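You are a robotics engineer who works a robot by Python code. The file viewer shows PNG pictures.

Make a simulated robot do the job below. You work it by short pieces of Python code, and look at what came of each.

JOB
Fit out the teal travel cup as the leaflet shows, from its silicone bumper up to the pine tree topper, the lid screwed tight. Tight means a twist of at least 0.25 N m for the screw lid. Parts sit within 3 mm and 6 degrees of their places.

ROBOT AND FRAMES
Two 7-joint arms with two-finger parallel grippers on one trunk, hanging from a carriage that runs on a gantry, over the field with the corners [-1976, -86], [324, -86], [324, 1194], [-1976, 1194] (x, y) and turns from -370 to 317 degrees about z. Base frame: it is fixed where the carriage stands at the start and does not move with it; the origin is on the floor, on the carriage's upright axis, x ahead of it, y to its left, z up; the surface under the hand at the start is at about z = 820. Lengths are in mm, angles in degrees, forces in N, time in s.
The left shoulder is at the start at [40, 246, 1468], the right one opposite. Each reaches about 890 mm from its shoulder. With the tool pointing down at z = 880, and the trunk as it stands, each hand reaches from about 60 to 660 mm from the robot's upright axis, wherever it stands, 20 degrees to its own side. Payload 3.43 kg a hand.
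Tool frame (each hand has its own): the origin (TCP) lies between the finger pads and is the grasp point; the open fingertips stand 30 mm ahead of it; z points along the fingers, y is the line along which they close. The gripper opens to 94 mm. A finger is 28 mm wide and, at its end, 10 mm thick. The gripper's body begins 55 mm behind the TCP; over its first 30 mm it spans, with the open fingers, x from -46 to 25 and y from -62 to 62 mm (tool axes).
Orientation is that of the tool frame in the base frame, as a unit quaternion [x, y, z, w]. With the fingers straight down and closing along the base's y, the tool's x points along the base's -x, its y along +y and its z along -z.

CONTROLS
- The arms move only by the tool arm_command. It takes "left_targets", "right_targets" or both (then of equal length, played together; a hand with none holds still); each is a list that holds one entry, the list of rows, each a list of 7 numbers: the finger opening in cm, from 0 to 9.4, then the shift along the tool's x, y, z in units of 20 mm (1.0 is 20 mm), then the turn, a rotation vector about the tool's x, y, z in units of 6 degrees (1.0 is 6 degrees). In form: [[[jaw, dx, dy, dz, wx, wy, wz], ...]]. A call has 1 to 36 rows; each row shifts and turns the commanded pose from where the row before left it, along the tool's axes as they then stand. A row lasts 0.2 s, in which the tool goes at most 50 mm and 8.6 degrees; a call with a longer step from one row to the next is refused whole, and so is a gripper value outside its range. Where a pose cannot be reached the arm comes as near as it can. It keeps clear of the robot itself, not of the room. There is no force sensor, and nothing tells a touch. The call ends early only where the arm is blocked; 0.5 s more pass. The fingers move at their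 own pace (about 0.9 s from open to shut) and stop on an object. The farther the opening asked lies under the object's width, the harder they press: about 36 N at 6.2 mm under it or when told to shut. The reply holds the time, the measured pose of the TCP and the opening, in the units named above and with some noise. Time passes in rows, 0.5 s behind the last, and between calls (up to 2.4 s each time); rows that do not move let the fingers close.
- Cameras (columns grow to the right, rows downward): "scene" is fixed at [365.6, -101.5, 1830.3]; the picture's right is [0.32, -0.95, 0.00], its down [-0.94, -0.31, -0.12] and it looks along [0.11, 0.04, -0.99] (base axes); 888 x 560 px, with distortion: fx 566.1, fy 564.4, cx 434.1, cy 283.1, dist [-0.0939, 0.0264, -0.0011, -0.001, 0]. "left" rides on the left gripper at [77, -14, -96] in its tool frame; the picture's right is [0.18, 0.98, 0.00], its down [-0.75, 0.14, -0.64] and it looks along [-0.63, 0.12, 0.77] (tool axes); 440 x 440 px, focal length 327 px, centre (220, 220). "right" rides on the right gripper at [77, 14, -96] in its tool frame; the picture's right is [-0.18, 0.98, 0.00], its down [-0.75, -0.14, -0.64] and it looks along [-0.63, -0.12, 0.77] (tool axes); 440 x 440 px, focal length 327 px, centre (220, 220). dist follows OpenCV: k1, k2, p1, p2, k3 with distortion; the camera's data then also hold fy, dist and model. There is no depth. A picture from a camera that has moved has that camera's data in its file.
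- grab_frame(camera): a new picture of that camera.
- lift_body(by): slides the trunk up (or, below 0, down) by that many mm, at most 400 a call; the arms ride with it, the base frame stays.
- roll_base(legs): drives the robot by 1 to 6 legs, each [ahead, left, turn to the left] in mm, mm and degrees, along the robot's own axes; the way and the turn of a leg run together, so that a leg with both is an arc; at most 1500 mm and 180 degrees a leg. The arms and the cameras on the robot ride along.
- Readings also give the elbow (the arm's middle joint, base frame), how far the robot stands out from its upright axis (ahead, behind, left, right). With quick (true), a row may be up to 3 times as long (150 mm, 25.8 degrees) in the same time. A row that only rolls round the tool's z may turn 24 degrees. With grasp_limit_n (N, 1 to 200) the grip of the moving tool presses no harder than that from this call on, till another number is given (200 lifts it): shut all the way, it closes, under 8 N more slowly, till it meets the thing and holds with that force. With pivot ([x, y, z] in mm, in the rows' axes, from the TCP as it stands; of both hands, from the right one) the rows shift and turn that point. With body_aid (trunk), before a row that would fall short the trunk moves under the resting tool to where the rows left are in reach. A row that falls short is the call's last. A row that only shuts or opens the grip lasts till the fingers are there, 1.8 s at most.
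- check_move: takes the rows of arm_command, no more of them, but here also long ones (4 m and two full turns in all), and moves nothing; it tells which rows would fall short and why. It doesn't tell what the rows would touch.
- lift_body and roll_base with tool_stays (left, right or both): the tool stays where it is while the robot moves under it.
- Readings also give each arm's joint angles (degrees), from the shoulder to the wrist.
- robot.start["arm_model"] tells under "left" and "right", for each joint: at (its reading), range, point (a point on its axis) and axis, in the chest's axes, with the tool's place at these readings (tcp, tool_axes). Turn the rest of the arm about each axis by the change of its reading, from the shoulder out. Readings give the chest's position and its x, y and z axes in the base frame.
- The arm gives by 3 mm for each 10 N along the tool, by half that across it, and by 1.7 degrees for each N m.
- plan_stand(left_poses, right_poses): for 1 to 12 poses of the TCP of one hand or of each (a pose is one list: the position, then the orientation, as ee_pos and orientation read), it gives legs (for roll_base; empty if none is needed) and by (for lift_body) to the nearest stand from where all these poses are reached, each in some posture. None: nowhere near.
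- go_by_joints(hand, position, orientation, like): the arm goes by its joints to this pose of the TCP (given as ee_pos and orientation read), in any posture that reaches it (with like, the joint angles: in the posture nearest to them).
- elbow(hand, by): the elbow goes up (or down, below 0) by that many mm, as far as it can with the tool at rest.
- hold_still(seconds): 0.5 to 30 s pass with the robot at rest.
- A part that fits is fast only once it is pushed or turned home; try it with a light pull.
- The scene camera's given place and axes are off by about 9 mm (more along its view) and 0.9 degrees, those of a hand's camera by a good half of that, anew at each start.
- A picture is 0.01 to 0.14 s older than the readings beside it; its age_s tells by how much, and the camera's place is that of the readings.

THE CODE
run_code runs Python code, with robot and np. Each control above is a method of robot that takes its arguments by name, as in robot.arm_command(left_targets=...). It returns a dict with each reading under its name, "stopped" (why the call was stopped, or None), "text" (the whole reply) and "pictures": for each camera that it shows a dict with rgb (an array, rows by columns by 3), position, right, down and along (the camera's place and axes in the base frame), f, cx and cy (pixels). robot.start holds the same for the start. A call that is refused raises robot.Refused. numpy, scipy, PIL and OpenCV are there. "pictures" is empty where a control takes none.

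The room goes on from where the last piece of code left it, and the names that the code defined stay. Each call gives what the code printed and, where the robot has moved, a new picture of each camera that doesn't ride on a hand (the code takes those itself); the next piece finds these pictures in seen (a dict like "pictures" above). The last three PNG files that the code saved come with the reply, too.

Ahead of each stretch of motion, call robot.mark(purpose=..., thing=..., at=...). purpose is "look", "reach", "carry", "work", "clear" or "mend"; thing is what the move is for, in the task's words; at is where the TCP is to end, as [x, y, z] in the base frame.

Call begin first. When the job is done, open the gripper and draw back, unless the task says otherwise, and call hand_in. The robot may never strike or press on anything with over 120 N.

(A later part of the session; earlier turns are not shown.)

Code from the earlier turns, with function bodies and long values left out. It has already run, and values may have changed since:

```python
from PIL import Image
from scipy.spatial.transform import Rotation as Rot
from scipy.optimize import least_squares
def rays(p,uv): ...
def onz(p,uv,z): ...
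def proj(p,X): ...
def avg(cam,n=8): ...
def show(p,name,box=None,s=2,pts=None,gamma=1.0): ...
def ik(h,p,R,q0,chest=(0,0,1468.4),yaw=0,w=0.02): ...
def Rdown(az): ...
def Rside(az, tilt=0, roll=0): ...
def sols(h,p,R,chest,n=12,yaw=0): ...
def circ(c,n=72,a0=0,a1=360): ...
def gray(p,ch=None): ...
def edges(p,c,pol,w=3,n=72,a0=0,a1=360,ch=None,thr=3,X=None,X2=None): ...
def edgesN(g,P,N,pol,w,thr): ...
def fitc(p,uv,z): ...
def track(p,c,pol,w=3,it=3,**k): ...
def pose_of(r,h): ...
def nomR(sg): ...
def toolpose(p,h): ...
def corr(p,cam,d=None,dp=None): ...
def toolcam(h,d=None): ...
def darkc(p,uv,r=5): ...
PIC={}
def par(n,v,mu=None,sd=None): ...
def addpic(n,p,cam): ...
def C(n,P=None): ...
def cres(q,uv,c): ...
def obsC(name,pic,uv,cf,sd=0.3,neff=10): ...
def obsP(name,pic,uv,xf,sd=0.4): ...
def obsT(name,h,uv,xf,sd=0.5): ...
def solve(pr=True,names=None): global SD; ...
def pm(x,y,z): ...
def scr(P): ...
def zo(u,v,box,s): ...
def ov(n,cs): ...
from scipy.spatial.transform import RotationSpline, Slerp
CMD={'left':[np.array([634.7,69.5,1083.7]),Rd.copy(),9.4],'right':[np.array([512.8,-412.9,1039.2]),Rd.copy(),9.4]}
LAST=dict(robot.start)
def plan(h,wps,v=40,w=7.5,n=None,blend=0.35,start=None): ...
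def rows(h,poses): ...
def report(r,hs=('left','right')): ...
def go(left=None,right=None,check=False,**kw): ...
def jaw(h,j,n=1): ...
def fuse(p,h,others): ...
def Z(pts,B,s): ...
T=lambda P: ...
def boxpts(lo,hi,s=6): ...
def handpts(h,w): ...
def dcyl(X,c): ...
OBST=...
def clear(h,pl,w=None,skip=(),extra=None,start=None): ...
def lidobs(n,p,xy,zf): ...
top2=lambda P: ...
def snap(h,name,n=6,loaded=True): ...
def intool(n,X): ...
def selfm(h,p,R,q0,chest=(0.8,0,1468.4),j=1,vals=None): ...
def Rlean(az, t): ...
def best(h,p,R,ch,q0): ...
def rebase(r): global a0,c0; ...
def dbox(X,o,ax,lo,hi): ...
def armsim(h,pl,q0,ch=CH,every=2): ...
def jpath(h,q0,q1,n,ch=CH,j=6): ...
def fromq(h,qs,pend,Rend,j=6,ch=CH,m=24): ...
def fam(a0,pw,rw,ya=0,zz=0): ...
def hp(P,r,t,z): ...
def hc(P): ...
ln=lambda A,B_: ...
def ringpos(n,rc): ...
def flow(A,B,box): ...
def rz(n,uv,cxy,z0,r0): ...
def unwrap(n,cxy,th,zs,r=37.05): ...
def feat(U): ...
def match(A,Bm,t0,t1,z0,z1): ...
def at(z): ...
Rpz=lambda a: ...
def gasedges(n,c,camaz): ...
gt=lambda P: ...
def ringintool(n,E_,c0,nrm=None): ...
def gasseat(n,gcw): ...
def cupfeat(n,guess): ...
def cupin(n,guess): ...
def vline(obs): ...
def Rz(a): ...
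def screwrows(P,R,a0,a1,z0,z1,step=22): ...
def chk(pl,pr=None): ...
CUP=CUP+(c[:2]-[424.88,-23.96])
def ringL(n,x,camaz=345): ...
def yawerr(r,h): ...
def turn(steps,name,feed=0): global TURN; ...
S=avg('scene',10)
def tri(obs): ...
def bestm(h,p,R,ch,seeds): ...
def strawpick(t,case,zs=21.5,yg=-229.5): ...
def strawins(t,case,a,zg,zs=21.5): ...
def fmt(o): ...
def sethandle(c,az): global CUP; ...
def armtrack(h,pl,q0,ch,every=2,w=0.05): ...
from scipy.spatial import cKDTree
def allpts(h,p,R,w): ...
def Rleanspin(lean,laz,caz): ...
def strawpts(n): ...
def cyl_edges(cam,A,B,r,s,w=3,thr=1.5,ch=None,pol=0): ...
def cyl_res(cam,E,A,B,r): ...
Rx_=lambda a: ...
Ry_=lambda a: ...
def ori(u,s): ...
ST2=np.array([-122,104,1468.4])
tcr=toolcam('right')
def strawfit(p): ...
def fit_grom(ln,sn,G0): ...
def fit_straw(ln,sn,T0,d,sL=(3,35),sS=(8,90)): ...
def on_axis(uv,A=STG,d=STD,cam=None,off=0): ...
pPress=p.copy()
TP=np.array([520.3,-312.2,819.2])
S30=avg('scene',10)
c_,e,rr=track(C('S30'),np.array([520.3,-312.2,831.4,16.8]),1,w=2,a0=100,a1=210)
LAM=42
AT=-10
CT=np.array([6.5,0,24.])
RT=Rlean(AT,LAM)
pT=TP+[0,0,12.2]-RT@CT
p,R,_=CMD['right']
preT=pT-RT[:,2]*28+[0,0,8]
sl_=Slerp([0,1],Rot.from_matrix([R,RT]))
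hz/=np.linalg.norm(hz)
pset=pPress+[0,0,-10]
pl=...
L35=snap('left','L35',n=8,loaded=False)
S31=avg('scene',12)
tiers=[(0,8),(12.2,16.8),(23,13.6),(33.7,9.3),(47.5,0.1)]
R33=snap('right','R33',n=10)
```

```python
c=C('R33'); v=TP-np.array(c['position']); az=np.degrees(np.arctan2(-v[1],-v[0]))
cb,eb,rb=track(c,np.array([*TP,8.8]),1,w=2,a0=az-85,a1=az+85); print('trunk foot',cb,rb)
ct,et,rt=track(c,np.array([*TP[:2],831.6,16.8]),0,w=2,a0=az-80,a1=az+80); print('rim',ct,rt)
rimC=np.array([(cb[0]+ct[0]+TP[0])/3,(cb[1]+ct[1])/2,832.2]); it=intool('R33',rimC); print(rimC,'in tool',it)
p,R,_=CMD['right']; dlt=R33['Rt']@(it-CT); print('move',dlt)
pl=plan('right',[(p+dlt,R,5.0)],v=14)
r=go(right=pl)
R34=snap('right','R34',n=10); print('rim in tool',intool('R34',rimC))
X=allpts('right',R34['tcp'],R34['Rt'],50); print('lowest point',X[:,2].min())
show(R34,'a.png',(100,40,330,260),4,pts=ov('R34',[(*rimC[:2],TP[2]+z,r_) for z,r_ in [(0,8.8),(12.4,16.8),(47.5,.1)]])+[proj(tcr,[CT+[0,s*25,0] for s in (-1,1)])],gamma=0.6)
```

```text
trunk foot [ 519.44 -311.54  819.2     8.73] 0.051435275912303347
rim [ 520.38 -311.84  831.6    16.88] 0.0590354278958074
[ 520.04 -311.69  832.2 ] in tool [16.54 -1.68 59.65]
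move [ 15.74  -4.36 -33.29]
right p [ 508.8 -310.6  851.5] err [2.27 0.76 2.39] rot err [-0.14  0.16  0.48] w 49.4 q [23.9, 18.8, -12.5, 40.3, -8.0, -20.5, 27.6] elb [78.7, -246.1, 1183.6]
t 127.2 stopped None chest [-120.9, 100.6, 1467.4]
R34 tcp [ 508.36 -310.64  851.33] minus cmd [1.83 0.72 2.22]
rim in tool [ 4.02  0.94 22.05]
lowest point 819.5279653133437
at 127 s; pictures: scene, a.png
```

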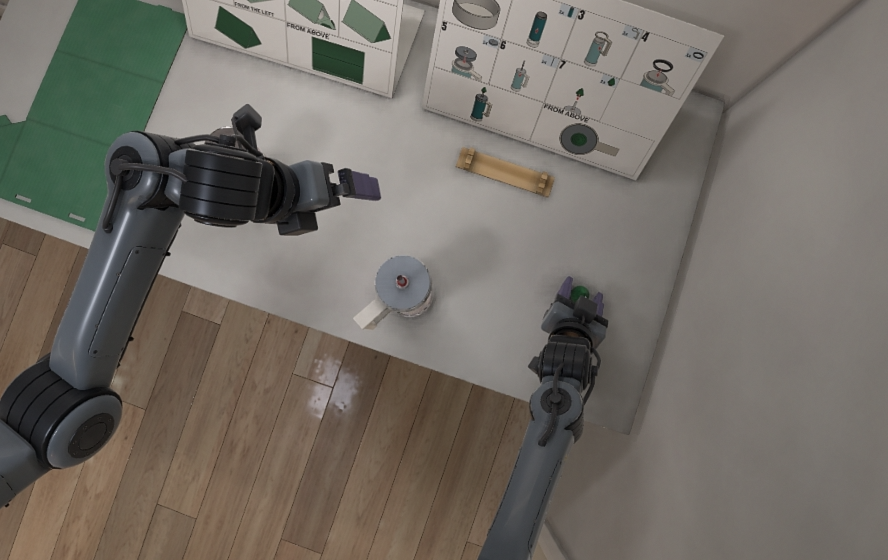

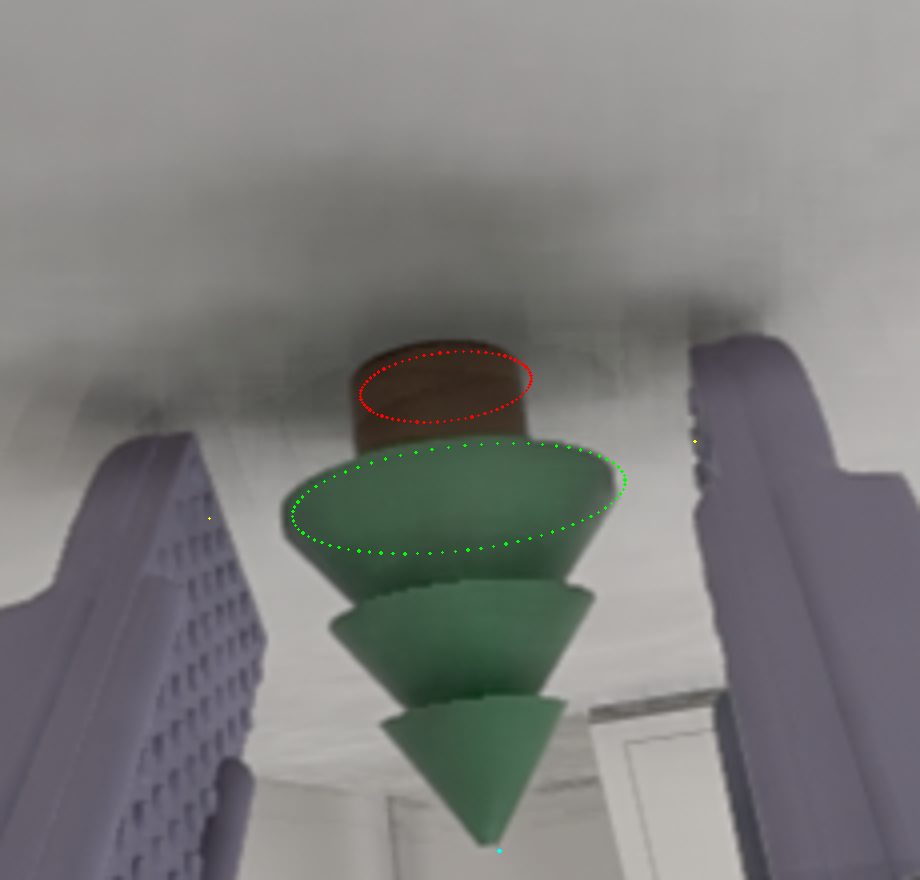

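```python
r=go(right=jaw('right',0.0),grasp_limit_n=25)
R35=snap('right','R35',n=10); S32=avg('scene',12); addpic('S32',S32,'scene')
im=np.hstack([((p_['rgb'][100:270,140:290].clip(0,255)/255)**.6*255) for p_ in (R34,R35)]).astype(np.uint8); Image.fromarray(im).resize((1500,850),Image.BICUBIC).save('a.png')
show(S32,'c.png',(545,265,615,325),14,pts=ov('S32',[(*TP[:2],TP[2]+z,r_) for z,r_ in tiers[1:]]),gamma=0.7)
```

```text
right p [ 508.8 -310.5  851.3] err [2.27 0.86 2.19] rot err [-0.09  0.26  0.37] w 32.0 q [23.9, 18.8, -12.6, 40.3, -8.0, -20.5, 27.6] elb [78.7, -246.1, 1183.6]
t 129.3 stopped None chest [-120.9, 100.6, 1467.4]
R35 tcp [ 508.36 -310.54  851.11] minus cmd [1.83 0.82 2.  ]
at 129 s; pictures: scene, a.png, c.png
```

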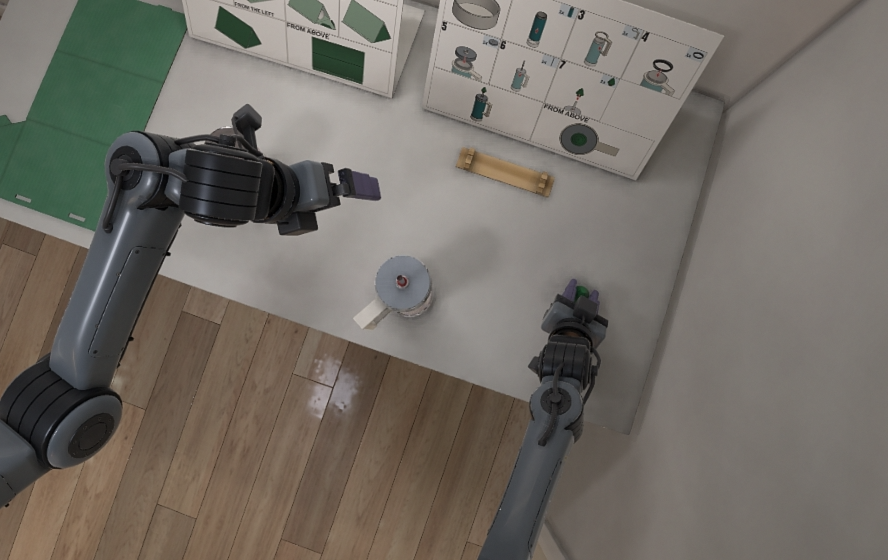

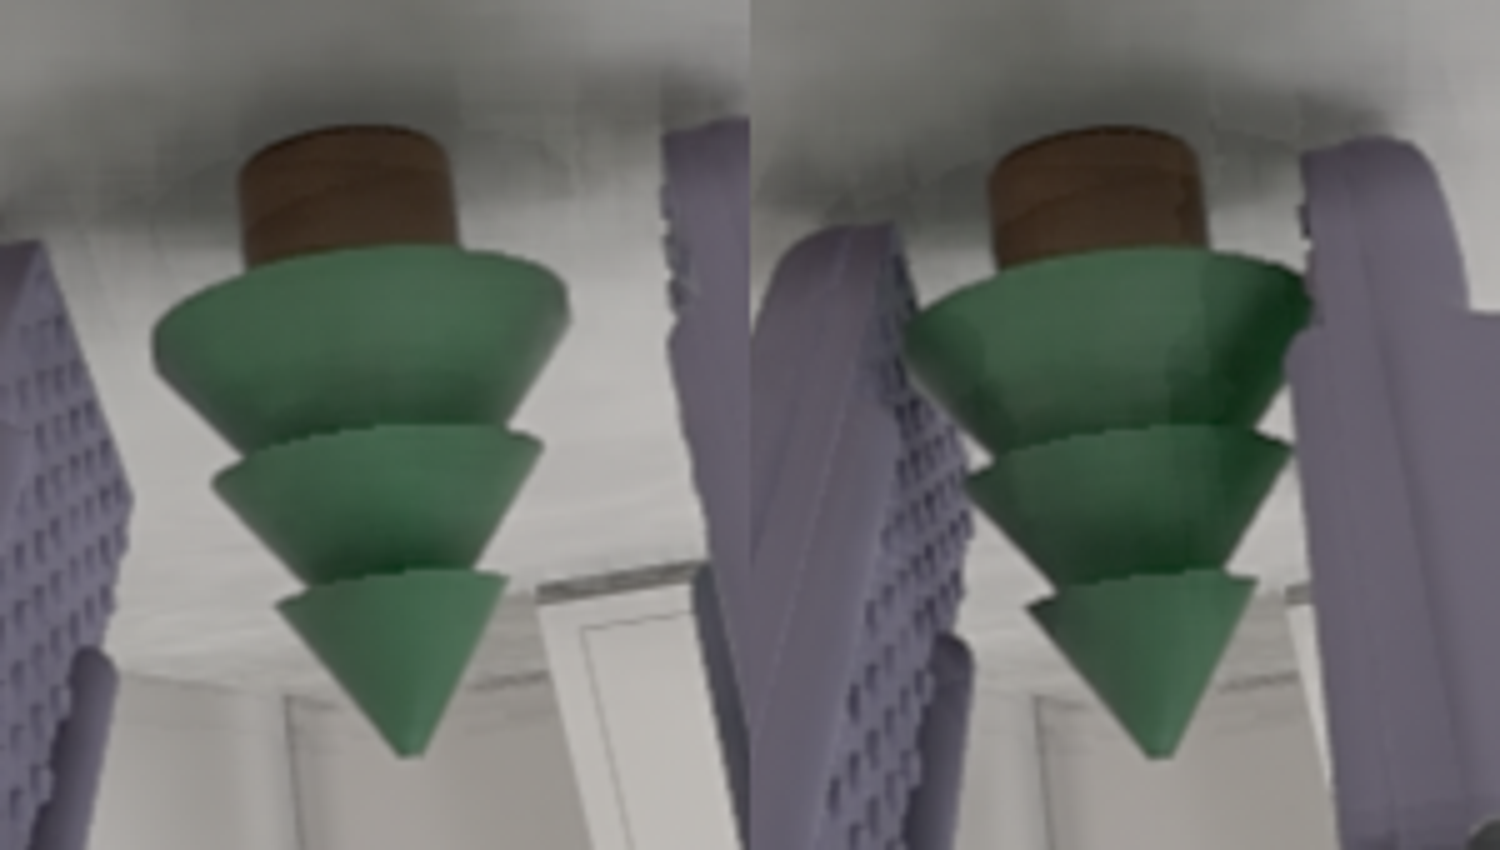

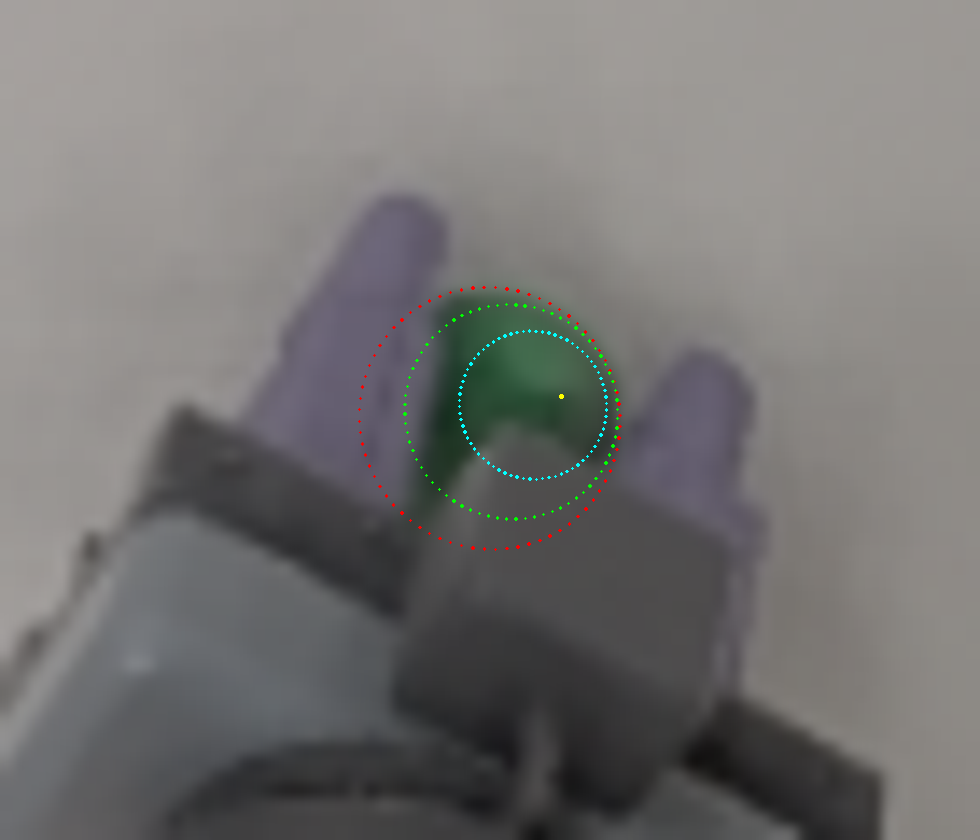

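```python
def fit_top(n,X0,arc=(80,70)):
    c=C(n); X=np.array(X0,float)
    for it_ in range(3):
        v=X-np.array(c['position']); az=np.degrees(np.arctan2(-v[1],-v[0])); w=3.5 if it_==0 else 1.5
        eb=edges(c,[*X,8.73],1,w,n=30,a0=az-arc[0],a1=az+arc[0],thr=2)
        et=edges(c,[*X[:2],X[2]+12.4,16.88],0,w,n=40,a0=az-arc[1],a1=az+arc[1],thr=2)
        Es=cyl_edges(c,X+[0,0,2.5],X+[0,0,7.5],8.73,np.linspace(0,1,6),w=w,pol=1)
        f=least_squares(lambda x:np.r_[cres(c,eb,[*x,8.73]),cres(c,et,[*x[:2],x[2]+12.4,16.88]),2.4*cyl_res(c,Es,x,x+[0,0,10],8.73)],X,loss='soft_l1',f_scale=.3); X=f.x
    return X,[eb,et]+Es,np.median(abs(f.fun)),np.sqrt(np.diag(np.linalg.inv(f.jac.T@f.jac)))*0.2
for n in ('R33','R34','R35'):
    X,E,rr,sd=fit_top(n,[520,-311,818.6]); print(n,X,rr,sd,'in tool',intool(n,X))
show(R35,'a.png',(140,100,290,270),6,pts=E,gamma=.6)
STOP,res_=tri([('L35',zo(525,622,(170,200),7)),('S31',zo(493,294,(345,245),9))]); print('straw top',STOP,res_)
cl,el,rl=track(C('L35'),np.array([*STOP,3.5]),1,w=1.5); cs_,es,rs=track(C('S31'),np.array([*STOP,3.8]),1,w=1.5); print(cl,cs_)
cc,_,_=track(C('S31'),np.array([425,-23,1034.4,38.4]),0,w=1.5,a0=-40,a1=140); print('lid',cc)
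```

```text
R33 [ 516.43 -310.61  821.66] 0.40418511659799844 [0.41 0.12 0.27] in tool [26.34 -1.19 65.03]
R34 [ 515.99 -311.57  819.95] 0.4184507451913041 [0.3  0.09 0.13] in tool [15.17  0.42 28.51]
R35 [ 515.66 -311.4   820.02] 0.44820007748704416 [0.33 0.1  0.14] in tool [15.23  0.44 28.08]
straw top [ 425.16  -22.99 1091.1 ] [ 0.02 -0.01 -0.03  0.03]
[ 424.95  -22.93 1091.1     2.91] [ 424.97  -22.98 1091.1     3.35]
lid [ 423.95  -24.18 1034.4    39.32]
at 129 s; pictures: a.png
```

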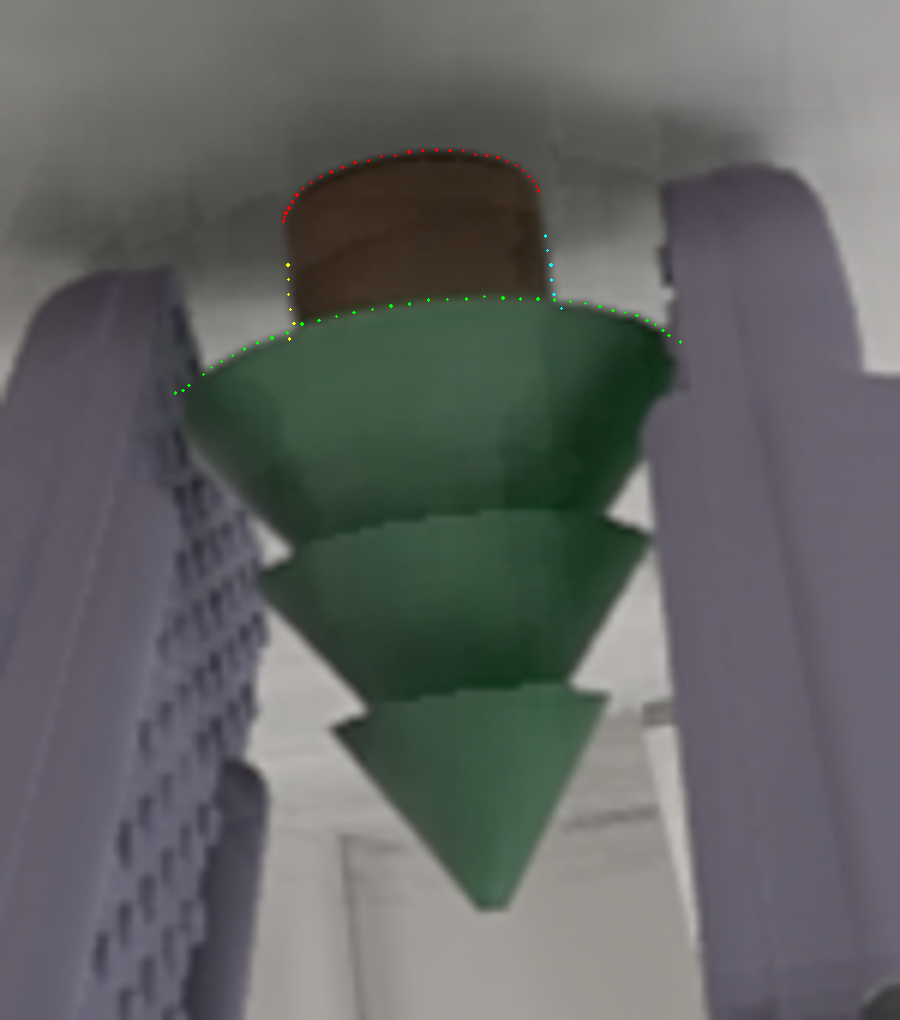

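```python
STOP=np.array([425.0,-23.0,1091.1]); sethandle(STOP[:2],150)
FOOT=intool('R35',[520.1,-311.6,818.4]); FOOT[1]=0.2; UPT=R35['Rt'].T@[0,0,1]; print(FOOT,UPT)
TPTS=np.array([FOOT+UPT*z+r_*(np.cos(a)*np.cross(UPT,[0,1,0])+np.sin(a)*np.array([0,1,0])) for z,r_ in [(0,8.8),(13,17),(47,1)] for a in np.linspace(0,6.28,12)])
p,R,_=CMD['right']
RV=Rot.from_euler('z',26,degrees=True).as_matrix()@R
off=np.array([1.5,0.3,3.2])
pV=STOP+[0,0,8]-RV@FOOT-off; print(pV)
sl_=Slerp([0,1],Rot.from_matrix([R,RV]))
pl=plan('right',[(p+[0,0,35],R,0),(np.array([450,-140,1120]),sl_(0.7).as_matrix(),0),(pV+[4,-25,16],RV,0),(pV,RV,0)],v=38)
XL2=allpts('left',*CMD['left'][:2],94); tl2=cKDTree(XL2); OBST['lefthand']=lambda X:tl2.query(X)[0]
print(len(pl)); clear('right',pl,w=32,extra=TPTS,skip=('tree',)); q=armtrack('right',pl,LAST['right_joint angles'],ST2,3)
r=go(right=pl,check=True)
```

```text
[13.01  0.2  32.23] [-0.67 -0.   -0.75]
[ 412.12  -26.77 1128.56]
14
{('fing', 'table'): (1.4, 0), ('fing', 'straw'): (12.8, 13), ('cam', 'table'): (25.8, 0), ('load', 'table'): (0.4, 0), ('load', 'straw'): (6.8, 13)}
0 [ 23.  19. -12.  43.  -8. -22.  28.] elb [  71. -249. 1184.] j5 [ 312. -291. 1039.] j6 [ 381. -289. 1002.] 0.0
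3 [ 12.  23.  -9.  75. -15. -40.  33.] elb [  11. -270. 1167.] j5 [ 290. -273. 1110.] j6 [ 363. -251. 1094.] 0.0
6 [  8.  22.  -5.  94. -28. -54.  38.] elb [  -7. -265. 1160.] j5 [ 276. -245. 1182.] j6 [ 342. -203. 1180.] 0.0
9 [ 10.  12.   2. 107. -50. -67.  46.] elb [   8. -213. 1148.] j5 [ 273. -213. 1251.] j6 [ 322. -153. 1263.] 0.0
12 [  9.   8.  -7. 113. -50. -73.  48.] elb [   1. -185. 1141.] j5 [ 256. -140. 1260.] j6 [ 292.  -72. 1276.] 0.0
13 [  9.  11. -12. 113. -45. -72.  48.] elb [   1. -199. 1143.] j5 [ 254. -129. 1255.] j6 [ 290.  -62. 1270.] 0.0
14 every row is in reach
at 129 s; pictures: scene
```

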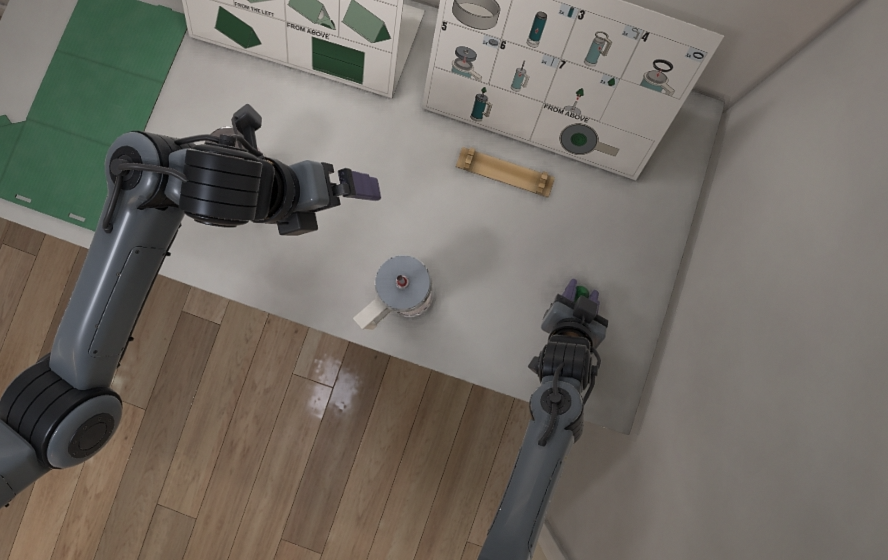

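```python
robot.mark(purpose='carry',thing='pine tree topper',at=(pV+off+[0,0,-20]).tolist())
r=go(right=pl)
R36=snap('right','R36',n=10); L36=snap('left','L36',n=8,loaded=False); S33=avg('scene',14); addpic('S33',S33,'scene')
F=R36['tcp']+R36['Rt']@FOOT; print('foot by FK',F,'minus straw top',F-STOP,'up',R36['Rt']@UPT,'topper shift in hand',flow(R35,R36,(185,150,255,250)))
show(R36,'a.png',(110,20,320,270),4,pts=ov('R36',[(*STOP,4),(*F,8.73),(*STOP[:2],1034.4,38.4)]),gamma=.7)
show(L36,'b.png',(200,235,290,315),11,pts=ov('L36',[(*STOP,4),(*F,8.73)]),gamma=.8)
show(S33,'c.png',(365,245,440,315),13,pts=ov('S33',[(*F[:2],F[2]+13,16.85),(*F[:2],F[2]+47.5,.1)]),gamma=.8)
```

```text
right p [ 411.7  -25.6 1131.7] err [-0.42  1.17  3.14] rot err [-0.11  0.32  0.84] w 32.0 q [10.0, 9.8, -10.7, 113.2, -50.6, -72.6, 51.2] elb [8.7, -197.2, 1140.1]
t 132.6 stopped None chest [-120.6, 101.3, 1466.6]
R36 tcp [ 412.09  -26.28 1131.59] minus cmd [-0.03  0.49  3.03]
L36 tcp [ 487.23   88.36 1139.62] minus cmd [-0.21  0.52  0.32]
foot by FK [ 423.28  -22.79 1098.87] minus straw top [-1.72  0.21  7.77] up [ 0. -0.  1.] topper shift in hand ((0.08115818905406513, -0.03326267248431947), 0.9081838936275906)
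at 133 s; pictures: scene, a.png, b.png, c.png
```

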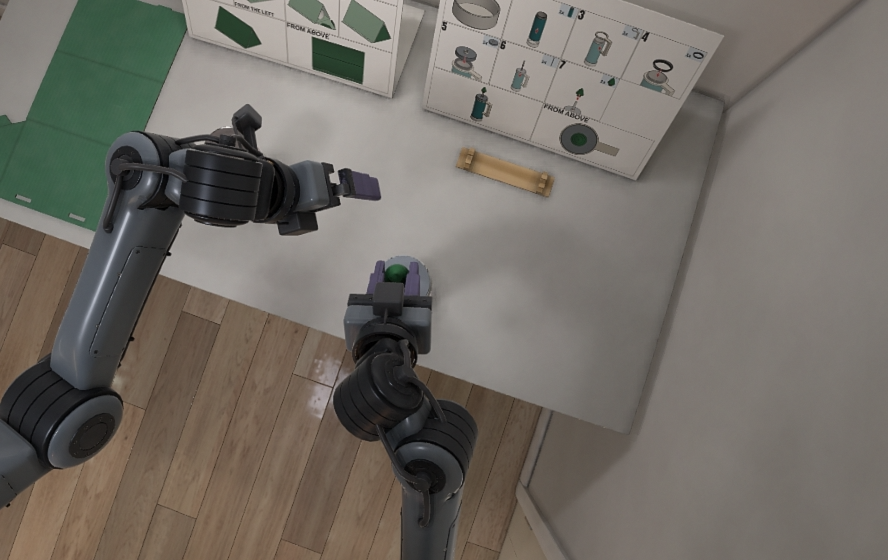

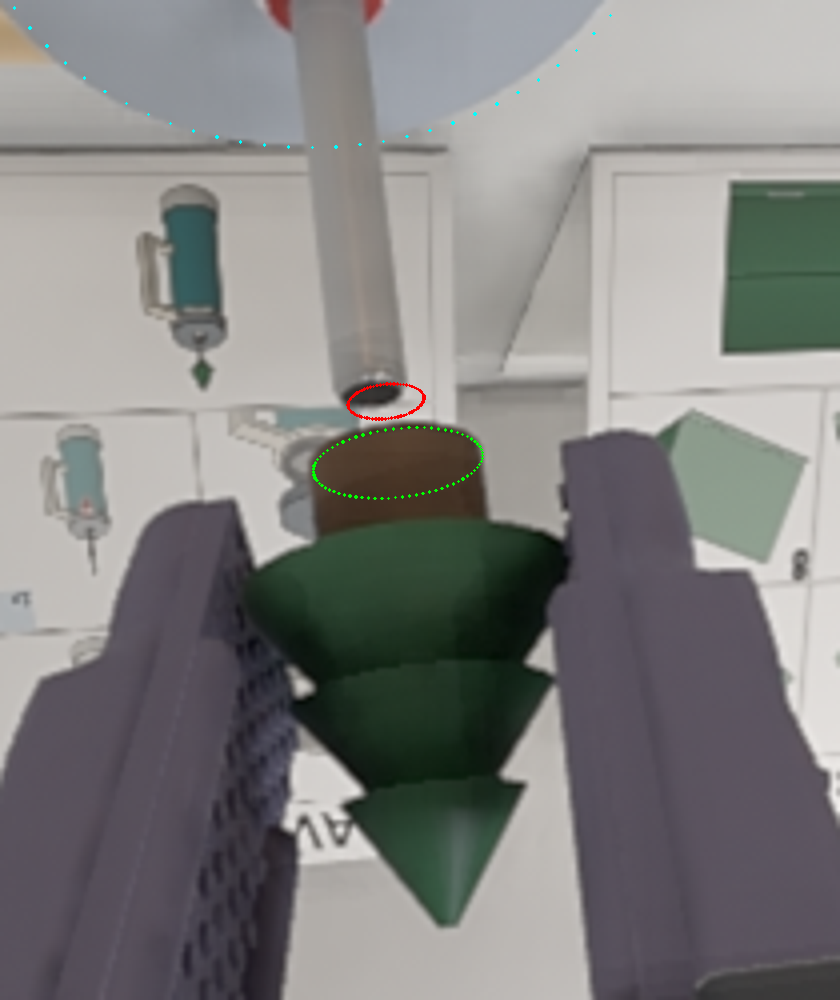

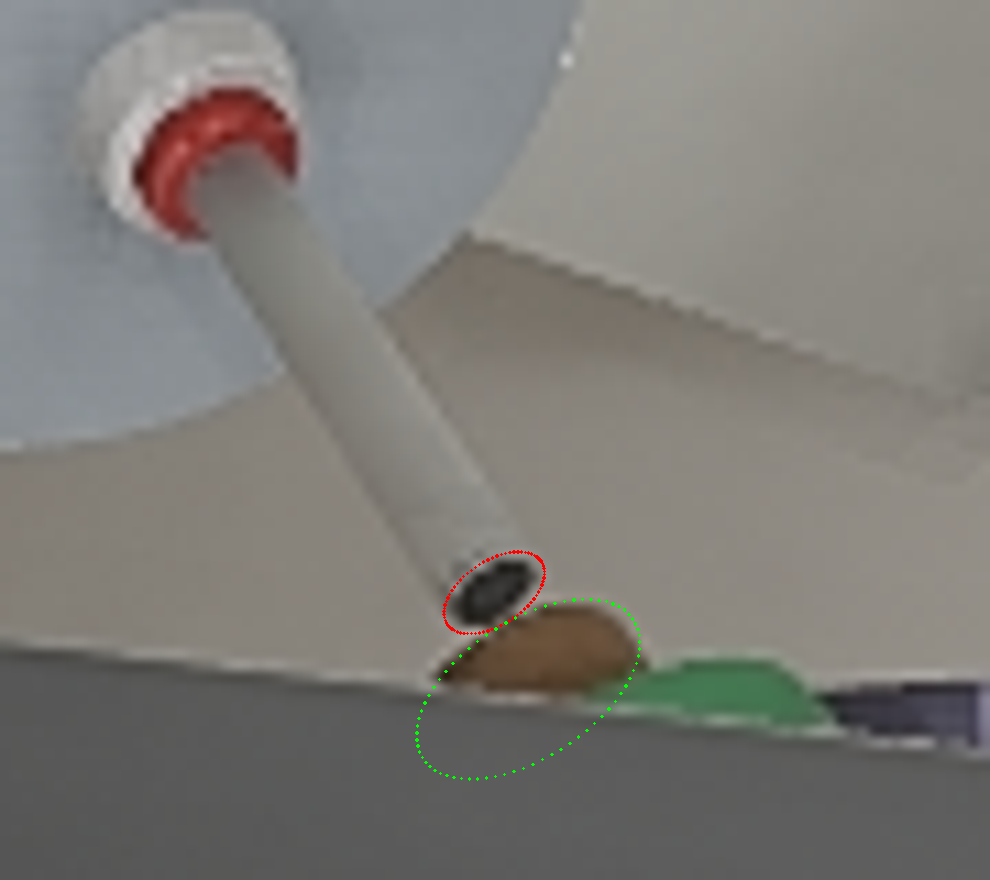

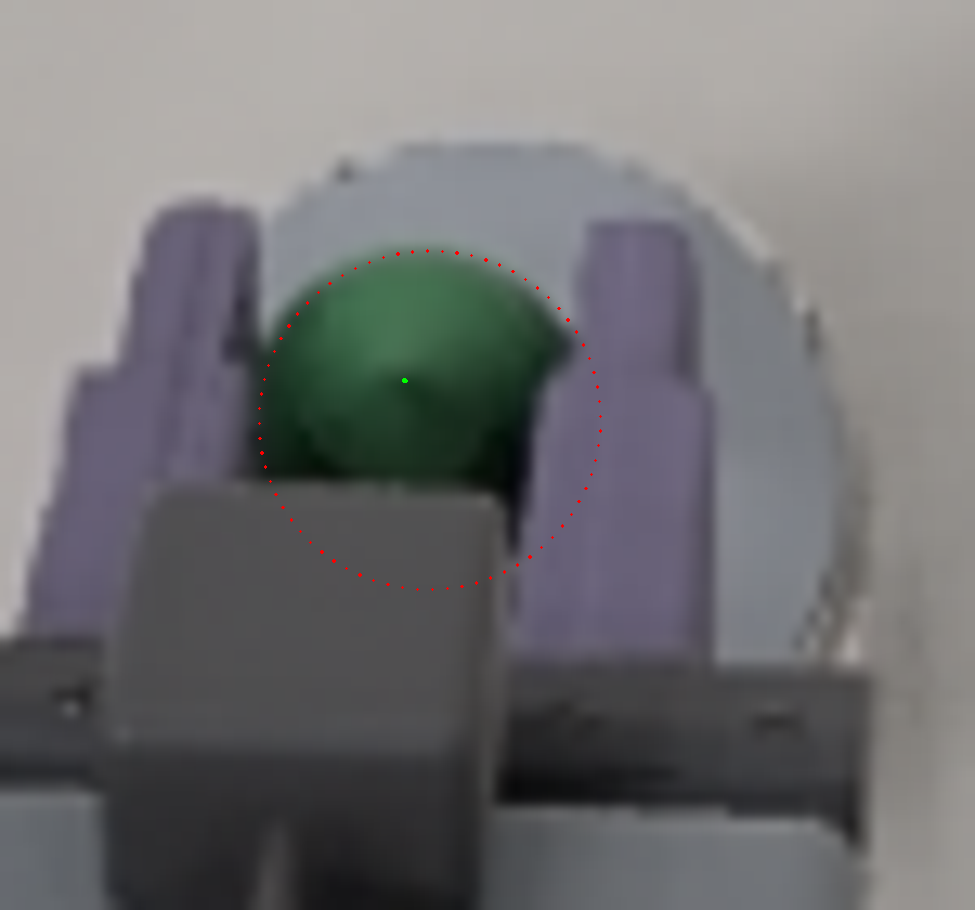

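```python
def top_offset(rn,ln,sn,F0,sL=(2,12)):
    cr,cl,cs=C(rn),C(ln),C(sn); F0=np.array(F0,float); Rt=PIC[rn][0]['Rt']; Fk=PIC[rn][0]['tcp']+Rt@FOOT
    hd=Fk-np.array(cr['position']); hd[2]=0; hd/=np.linalg.norm(hd); lat=np.array([-hd[1],hd[0],0])
    # right camera: sideways place of trunk and straw, both at the trunk's depth
    Et=cyl_edges(cr,Fk+[0,0,2.5],Fk+[0,0,7],8.73,np.linspace(0,1,8),w=2.5,pol=1)
    ft=least_squares(lambda x:cyl_res(cr,Et,Fk+lat*x[0],Fk+lat*x[0]+[0,0,9],x[1]),[0,8.7],loss='soft_l1',f_scale=.1)
    S0=np.array([*Fk[:2],STOP[2]])
    x0=0
    for w in (5,2):
        Es=cyl_edges(cr,S0+lat*x0+[0,0,-30],S0+lat*x0+[0,0,-5],4,np.linspace(0,1,25),w=w,pol=1)
        fs=least_squares(lambda x:cyl_res(cr,Es,S0+lat*x[0]+[0,0,-30],S0+lat*x[2],x[1]),[x0,4,x0],loss='soft_l1',f_scale=.1); x0=(fs.x[0]+fs.x[2])/2
    dlat=ft.x[0]-fs.x[2]; print('right cam: trunk',ft.x,'straw',fs.x,'foot-straw sideways',dlat,'dir',lat)
    for w in (2.5,1.2):
        v=F0-np.array(cl['position']); az=np.degrees(np.arctan2(-v[1],-v[0]))
        eL=edges(cl,[*F0,8.6],1,w,n=36,a0=az-95,a1=az+45,thr=1.5); eL=eL[eL[:,1]<296.5]
        eS=edges(cs,[*F0[:2],F0[2]+13.2,16.85],1,w,n=30,a0=-28,a1=72,thr=2)
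        def res(x): return np.r_[cres(cl,eL,[*x,8.6]),0.7*cres(cs,eS,[*x[:2],x[2]+13.2,16.85]),12*((x-STOP)@lat-dlat)]
        f=least_squares(res,F0,loss='soft_l1',f_scale=.5); F0=f.x
    fl=least_squares(lambda x:np.r_[cres(cl,eL,[*x,8.6]),12*((x-STOP)@lat-dlat)],F0); fsn=least_squares(lambda x:cres(cs,eS,[*x,F0[2]+13.2,16.85]),F0[:2])
    print('all',F0-STOP,'left+right',fl.x-STOP,'scene only',fsn.x-STOP[:2])
    return F0,Et+Es,eL,eS
F1,ER,eL,eS=top_offset('R36','L36','S33',F+[0,0.8,0])
show(R36,'a.png',(160,20,260,170),6,pts=ER,gamma=.7)
show(L36,'b.png',(225,270,285,310),16,pts=[eL]+ov('L36',[(*F1,8.6)]),gamma=.8)
show(S33,'c.png',(380,255,420,295),22,pts=[eS]+ov('S33',[(*F1[:2],F1[2]+13.2,16.85),(*F1[:2],F1[2]+47.5,.1)]),gamma=.8)
```

```text
right cam: trunk [-0.29  8.93] straw [-2.01  3.9  -1.93] foot-straw sideways 1.6393535901713823 dir [-0.17  0.99  0.  ]
all [-2.02  1.33  8.13] left+right [-2.03  1.32  8.12] scene only [-2.03  1.42]
at 133 s; pictures: a.png, b.png, c.png
```

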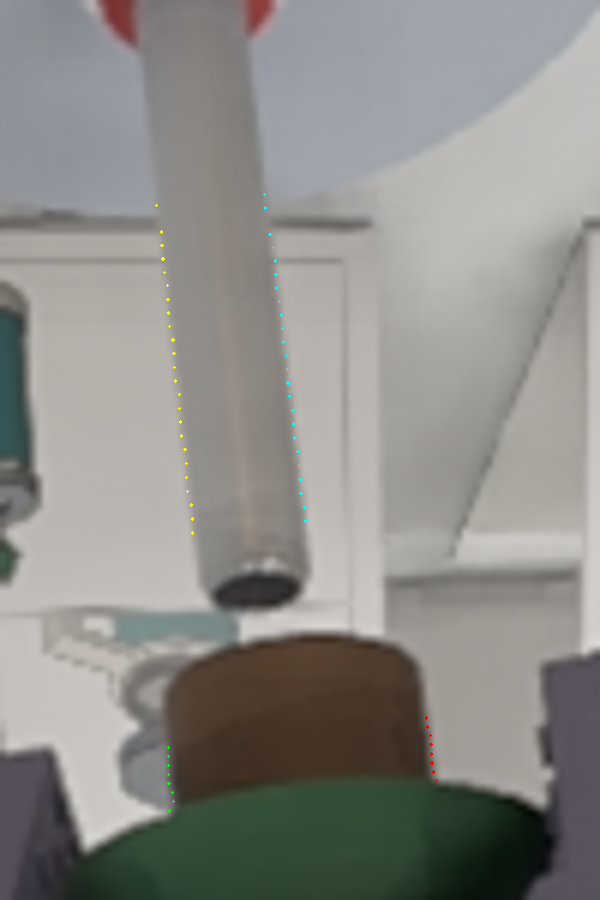

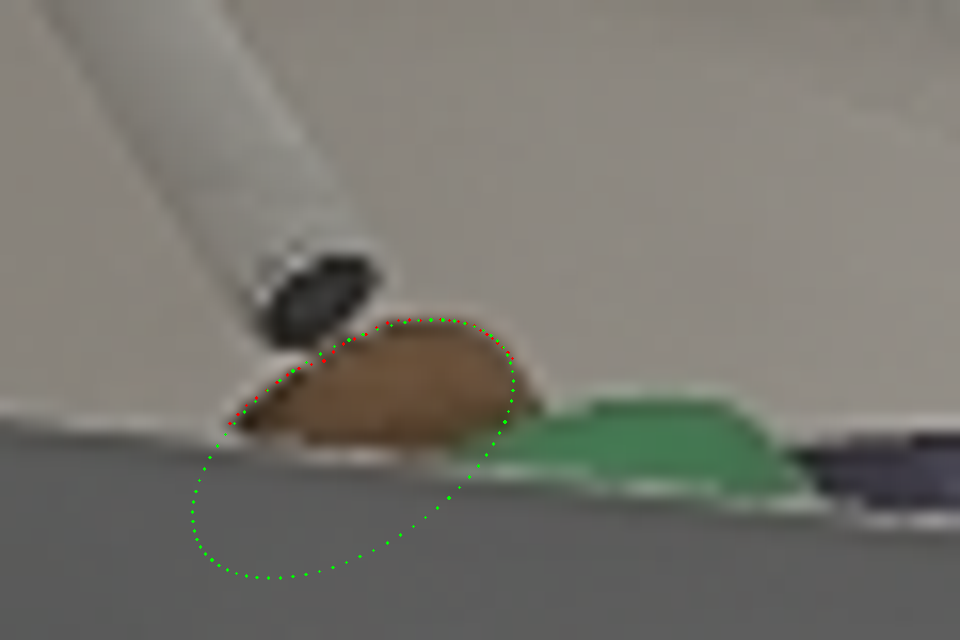

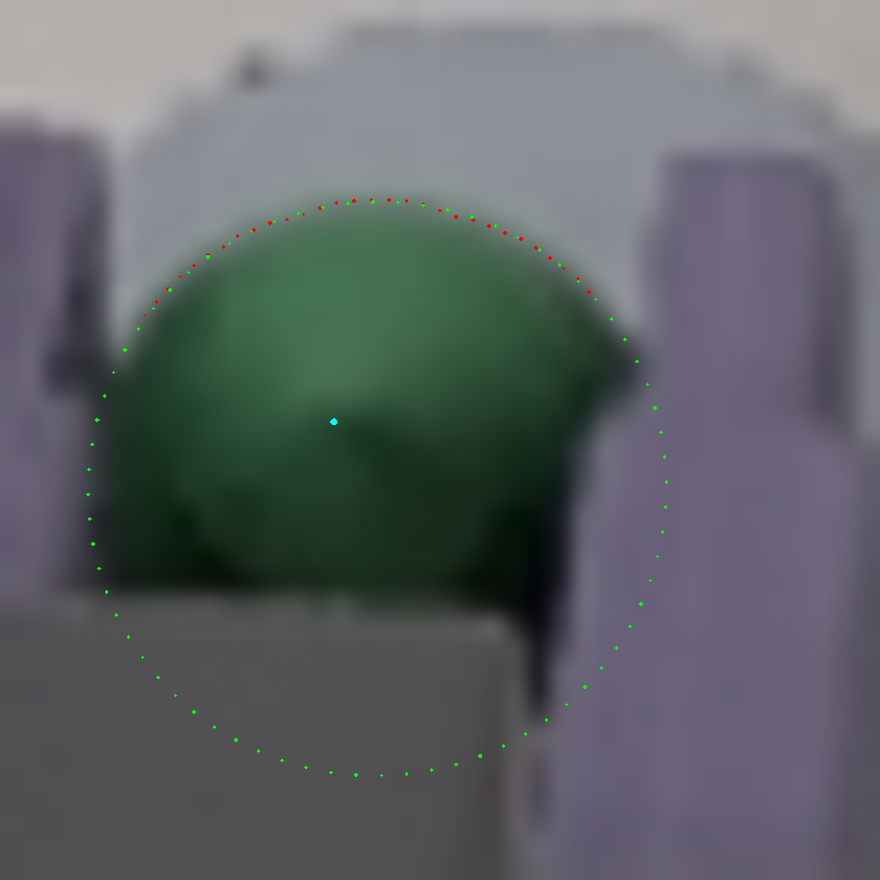

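```python
p,R,_=CMD['right']; pA=p+[2.0,-1.35,0]
r=go(right=[(pA+[0,0,-2],R,0),(pA+[0,0,-5.5],R,0),(pA+[0,0,-8.5],R,0),(pA+[0,0,-11],R,0)])
R37=snap('right','R37',n=8); L37=snap('left','L37',n=8,loaded=False)
F=R37['tcp']+R37['Rt']@FOOT; print('foot by FK minus straw top',F-STOP,'topper shift in hand',flow(R35,R37,(185,150,255,250)),'cup shift',flow(L36,L37,(180,205,250,265)))
show(R37,'a.png',(110,0,320,270),3.5,gamma=.7)
show(L37,'b.png',(200,235,290,315),10,pts=ov('L37',[(*STOP[:2],STOP[2]-2.9,8.6)]),gamma=.8)
```

```text
right p [ 415.   -26.3 1119.7] err [0.88 1.82 2.14] rot err [-0.13  0.31  0.59] w 32.0 q [10.1, 12.8, -13.5, 111.9, -46.1, -70.1, 50.5] elb [6.6, -212.6, 1144.3]
t 133.8 stopped None chest [-120.6, 101.2, 1466.6]
R37 tcp [ 415.3   -27.78 1119.01] minus cmd [1.18 0.34 1.45]
L37 tcp [ 487.2    88.36 1139.56] minus cmd [-0.24  0.52  0.26]
foot by FK minus straw top [ 1.5  -1.3  -4.81] topper shift in hand ((0.060551609625505876, 0.05230783965338759), 0.8406765185462104) cup shift ((0.28092029957127806, -0.02824771988188246), 0.9498687605063121)
at 134 s; pictures: scene, a.png, b.png
```

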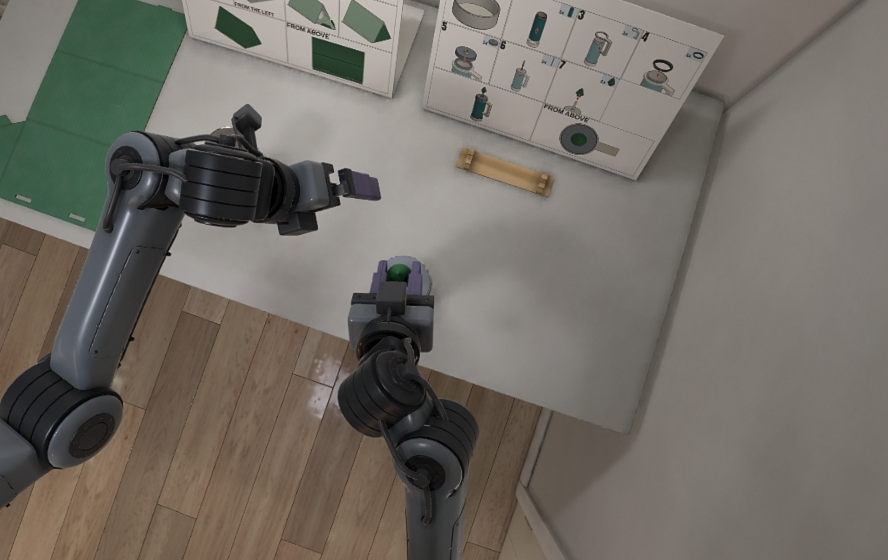

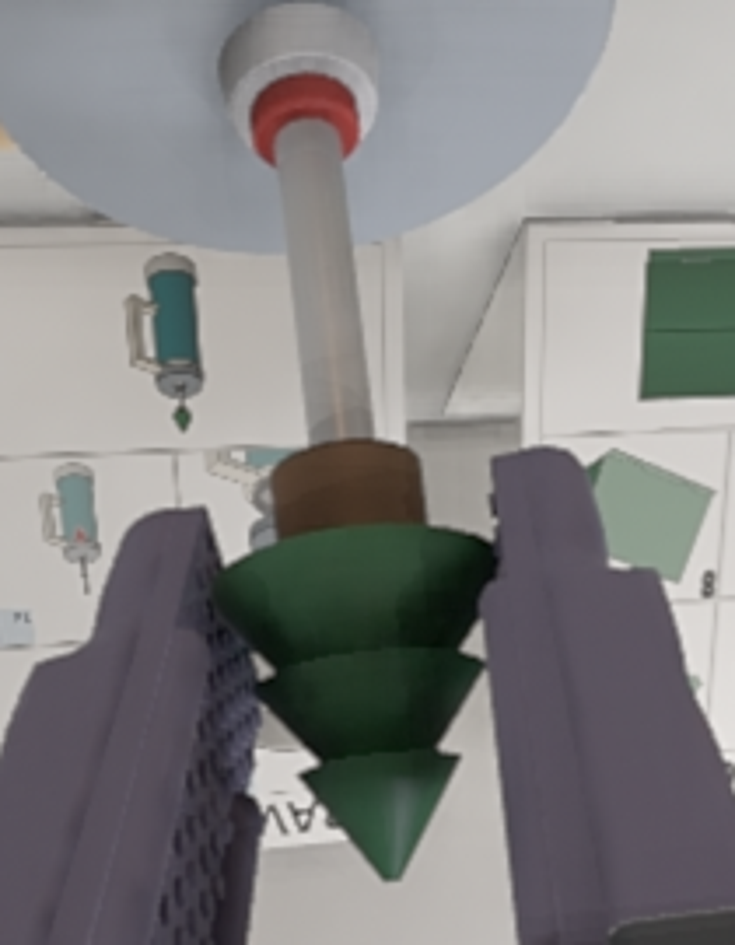

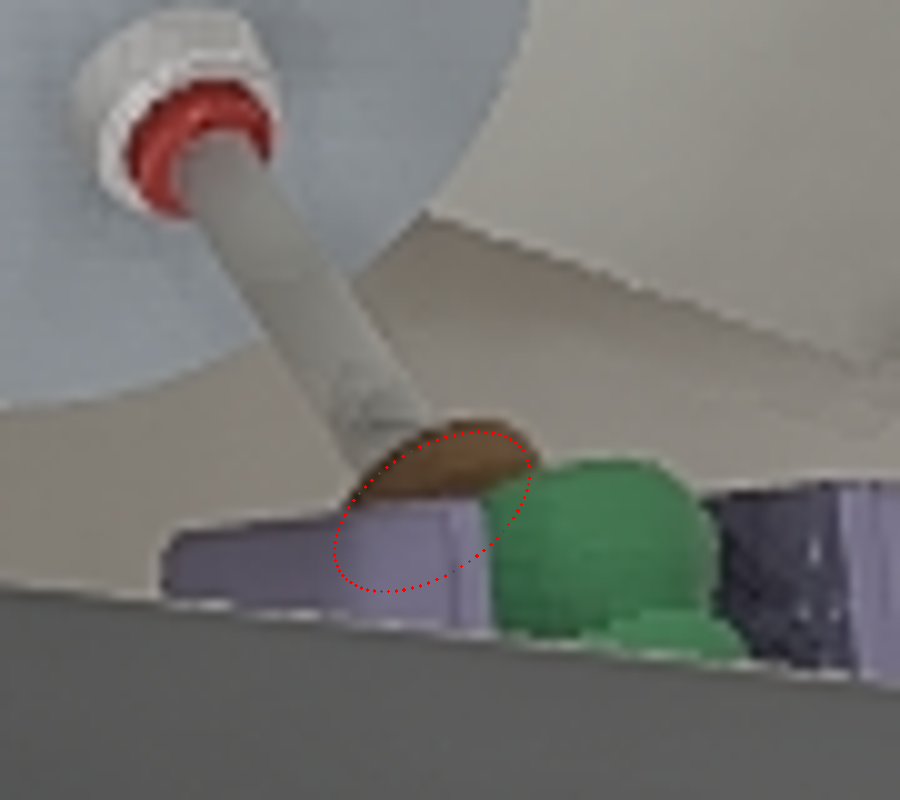

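```python
def topdepth(Ln):
    c=C(Ln); 
    return None
def tpress(zs,rn,ln):
    r=go(right=[(pA+[0,0,z],R,0) for z in zs])
    a=snap('right',rn,n=8); b=snap('left',ln,n=6,loaded=False)
    F=a['tcp']+a['Rt']@FOOT
    # collar's place along the straw, seen from the right camera, against the hand
    im=a['rgb']; m=np.clip(im[...,0]-im[...,1]*1.5,0,None)[0:130,160:240]; m=m*(m>15); vv,uu=np.mgrid[0:130,160:240]; uv=((m*uu).sum()/m.sum(),(m*vv).sum()/m.sum())
    print('foot by FK minus straw top',F-STOP,'collar below foot',-on_axis(uv,A=FOOT,d=UPT),'topper shift in hand',flow(R35,a,(185,150,255,250))[0],'cup shift',flow(L36,b,(180,205,250,255))[0]); return a,b
im=R37['rgb']; m=np.clip(im[...,0]-im[...,1]*1.5,0,None)[0:130,160:240]; m=m*(m>15); vv,uu=np.mgrid[0:130,160:240]; print('collar below foot before',-on_axis(((m*uu).sum()/m.sum(),(m*vv).sum()/m.sum()),A=FOOT,d=UPT))
robot.mark(purpose='work',thing='pine tree topper',at=(R37['tcp']+[0,0,-10]).tolist())
pA=pA+[-0.4,0.2,0]
R38,L38=tpress([-14,-17,-20],'R38','L38')
show(R38,'a.png',(110,0,320,270),3.5,gamma=.7)
```

```text
collar below foot before 47.79848476138052
right p [ 416.3  -27.3 1111.8] err [2.58 0.62 3.24] rot err [-0.17  0.31  0.7 ] w 32.0 q [9.8, 14.9, -15.7, 111.4, -42.7, -68.5, 49.8] elb [4.1, -226.2, 1146.5]
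t 134.9 stopped None chest [-120.5, 101.2, 1466.6]
R38 tcp [ 415.28  -27.96 1111.54] minus cmd [ 1.55 -0.04  2.99]
L38 tcp [ 487.31   88.36 1139.69] minus cmd [-0.14  0.51  0.39]
foot by FK minus straw top [  1.46  -1.45 -12.28] collar below foot 39.26273789074752 topper shift in hand (-0.03802422276351081, 0.09080678293464217) cup shift (-0.07384740911951582, -0.3735713576615822)
at 135 s; pictures: scene, a.png
```

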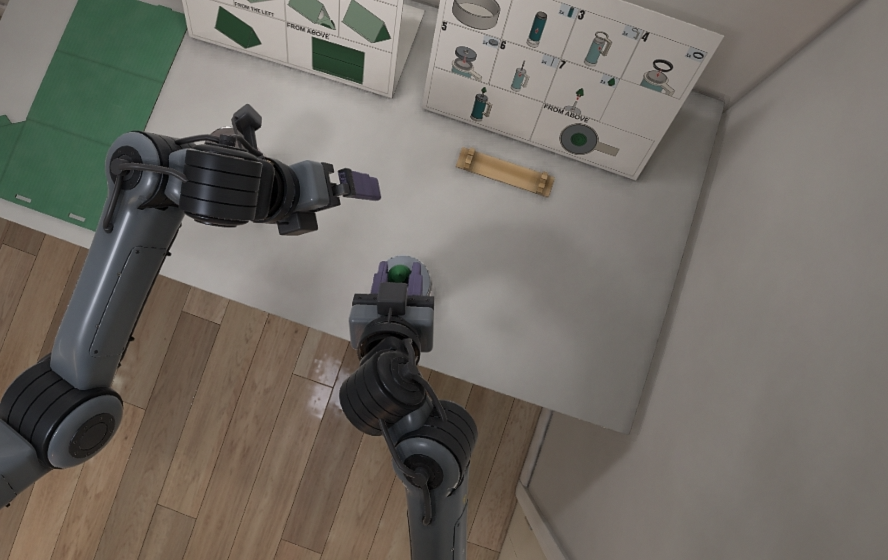

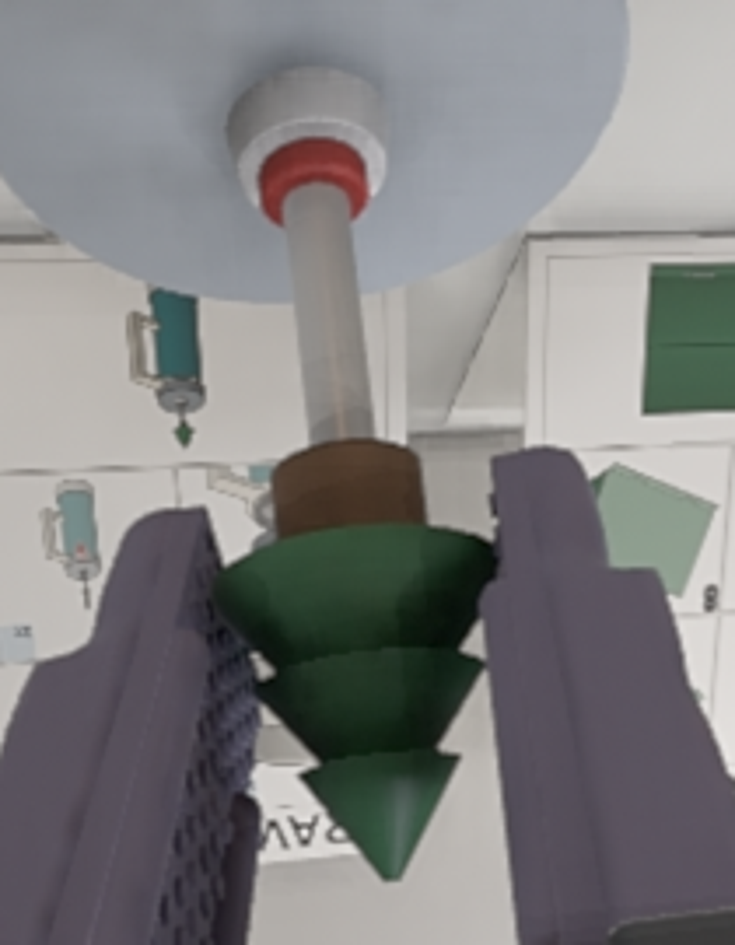

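```python
R39,L39=tpress([-22,-24],'R39','L39')
show(R39,'a.png',(110,0,320,270),3.5,gamma=.7)
```

```text
right p [ 414.9  -28.4 1110.9] err [ 1.18 -0.48  6.34] rot err [-0.1   0.06  0.6 ] w 32.0 q [9.8, 15.3, -16.1, 111.4, -42.0, -68.1, 49.7] elb [5.8, -223.7, 1147.8]
t 135.5 stopped None chest [-120.4, 101.2, 1466.7]
R39 tcp [ 415.24  -27.99 1110.56] minus cmd [ 1.52 -0.07  6.01]
L39 tcp [ 487.45   88.29 1139.83] minus cmd [0.01 0.44 0.53]
foot by FK minus straw top [  1.56  -1.5  -13.21] collar below foot 38.56935818684941 topper shift in hand (0.04778357102293285, 0.06470689255051099) cup shift (0.10973868336069614, -0.9559095359631762)
at 136 s; pictures: scene, a.png
```

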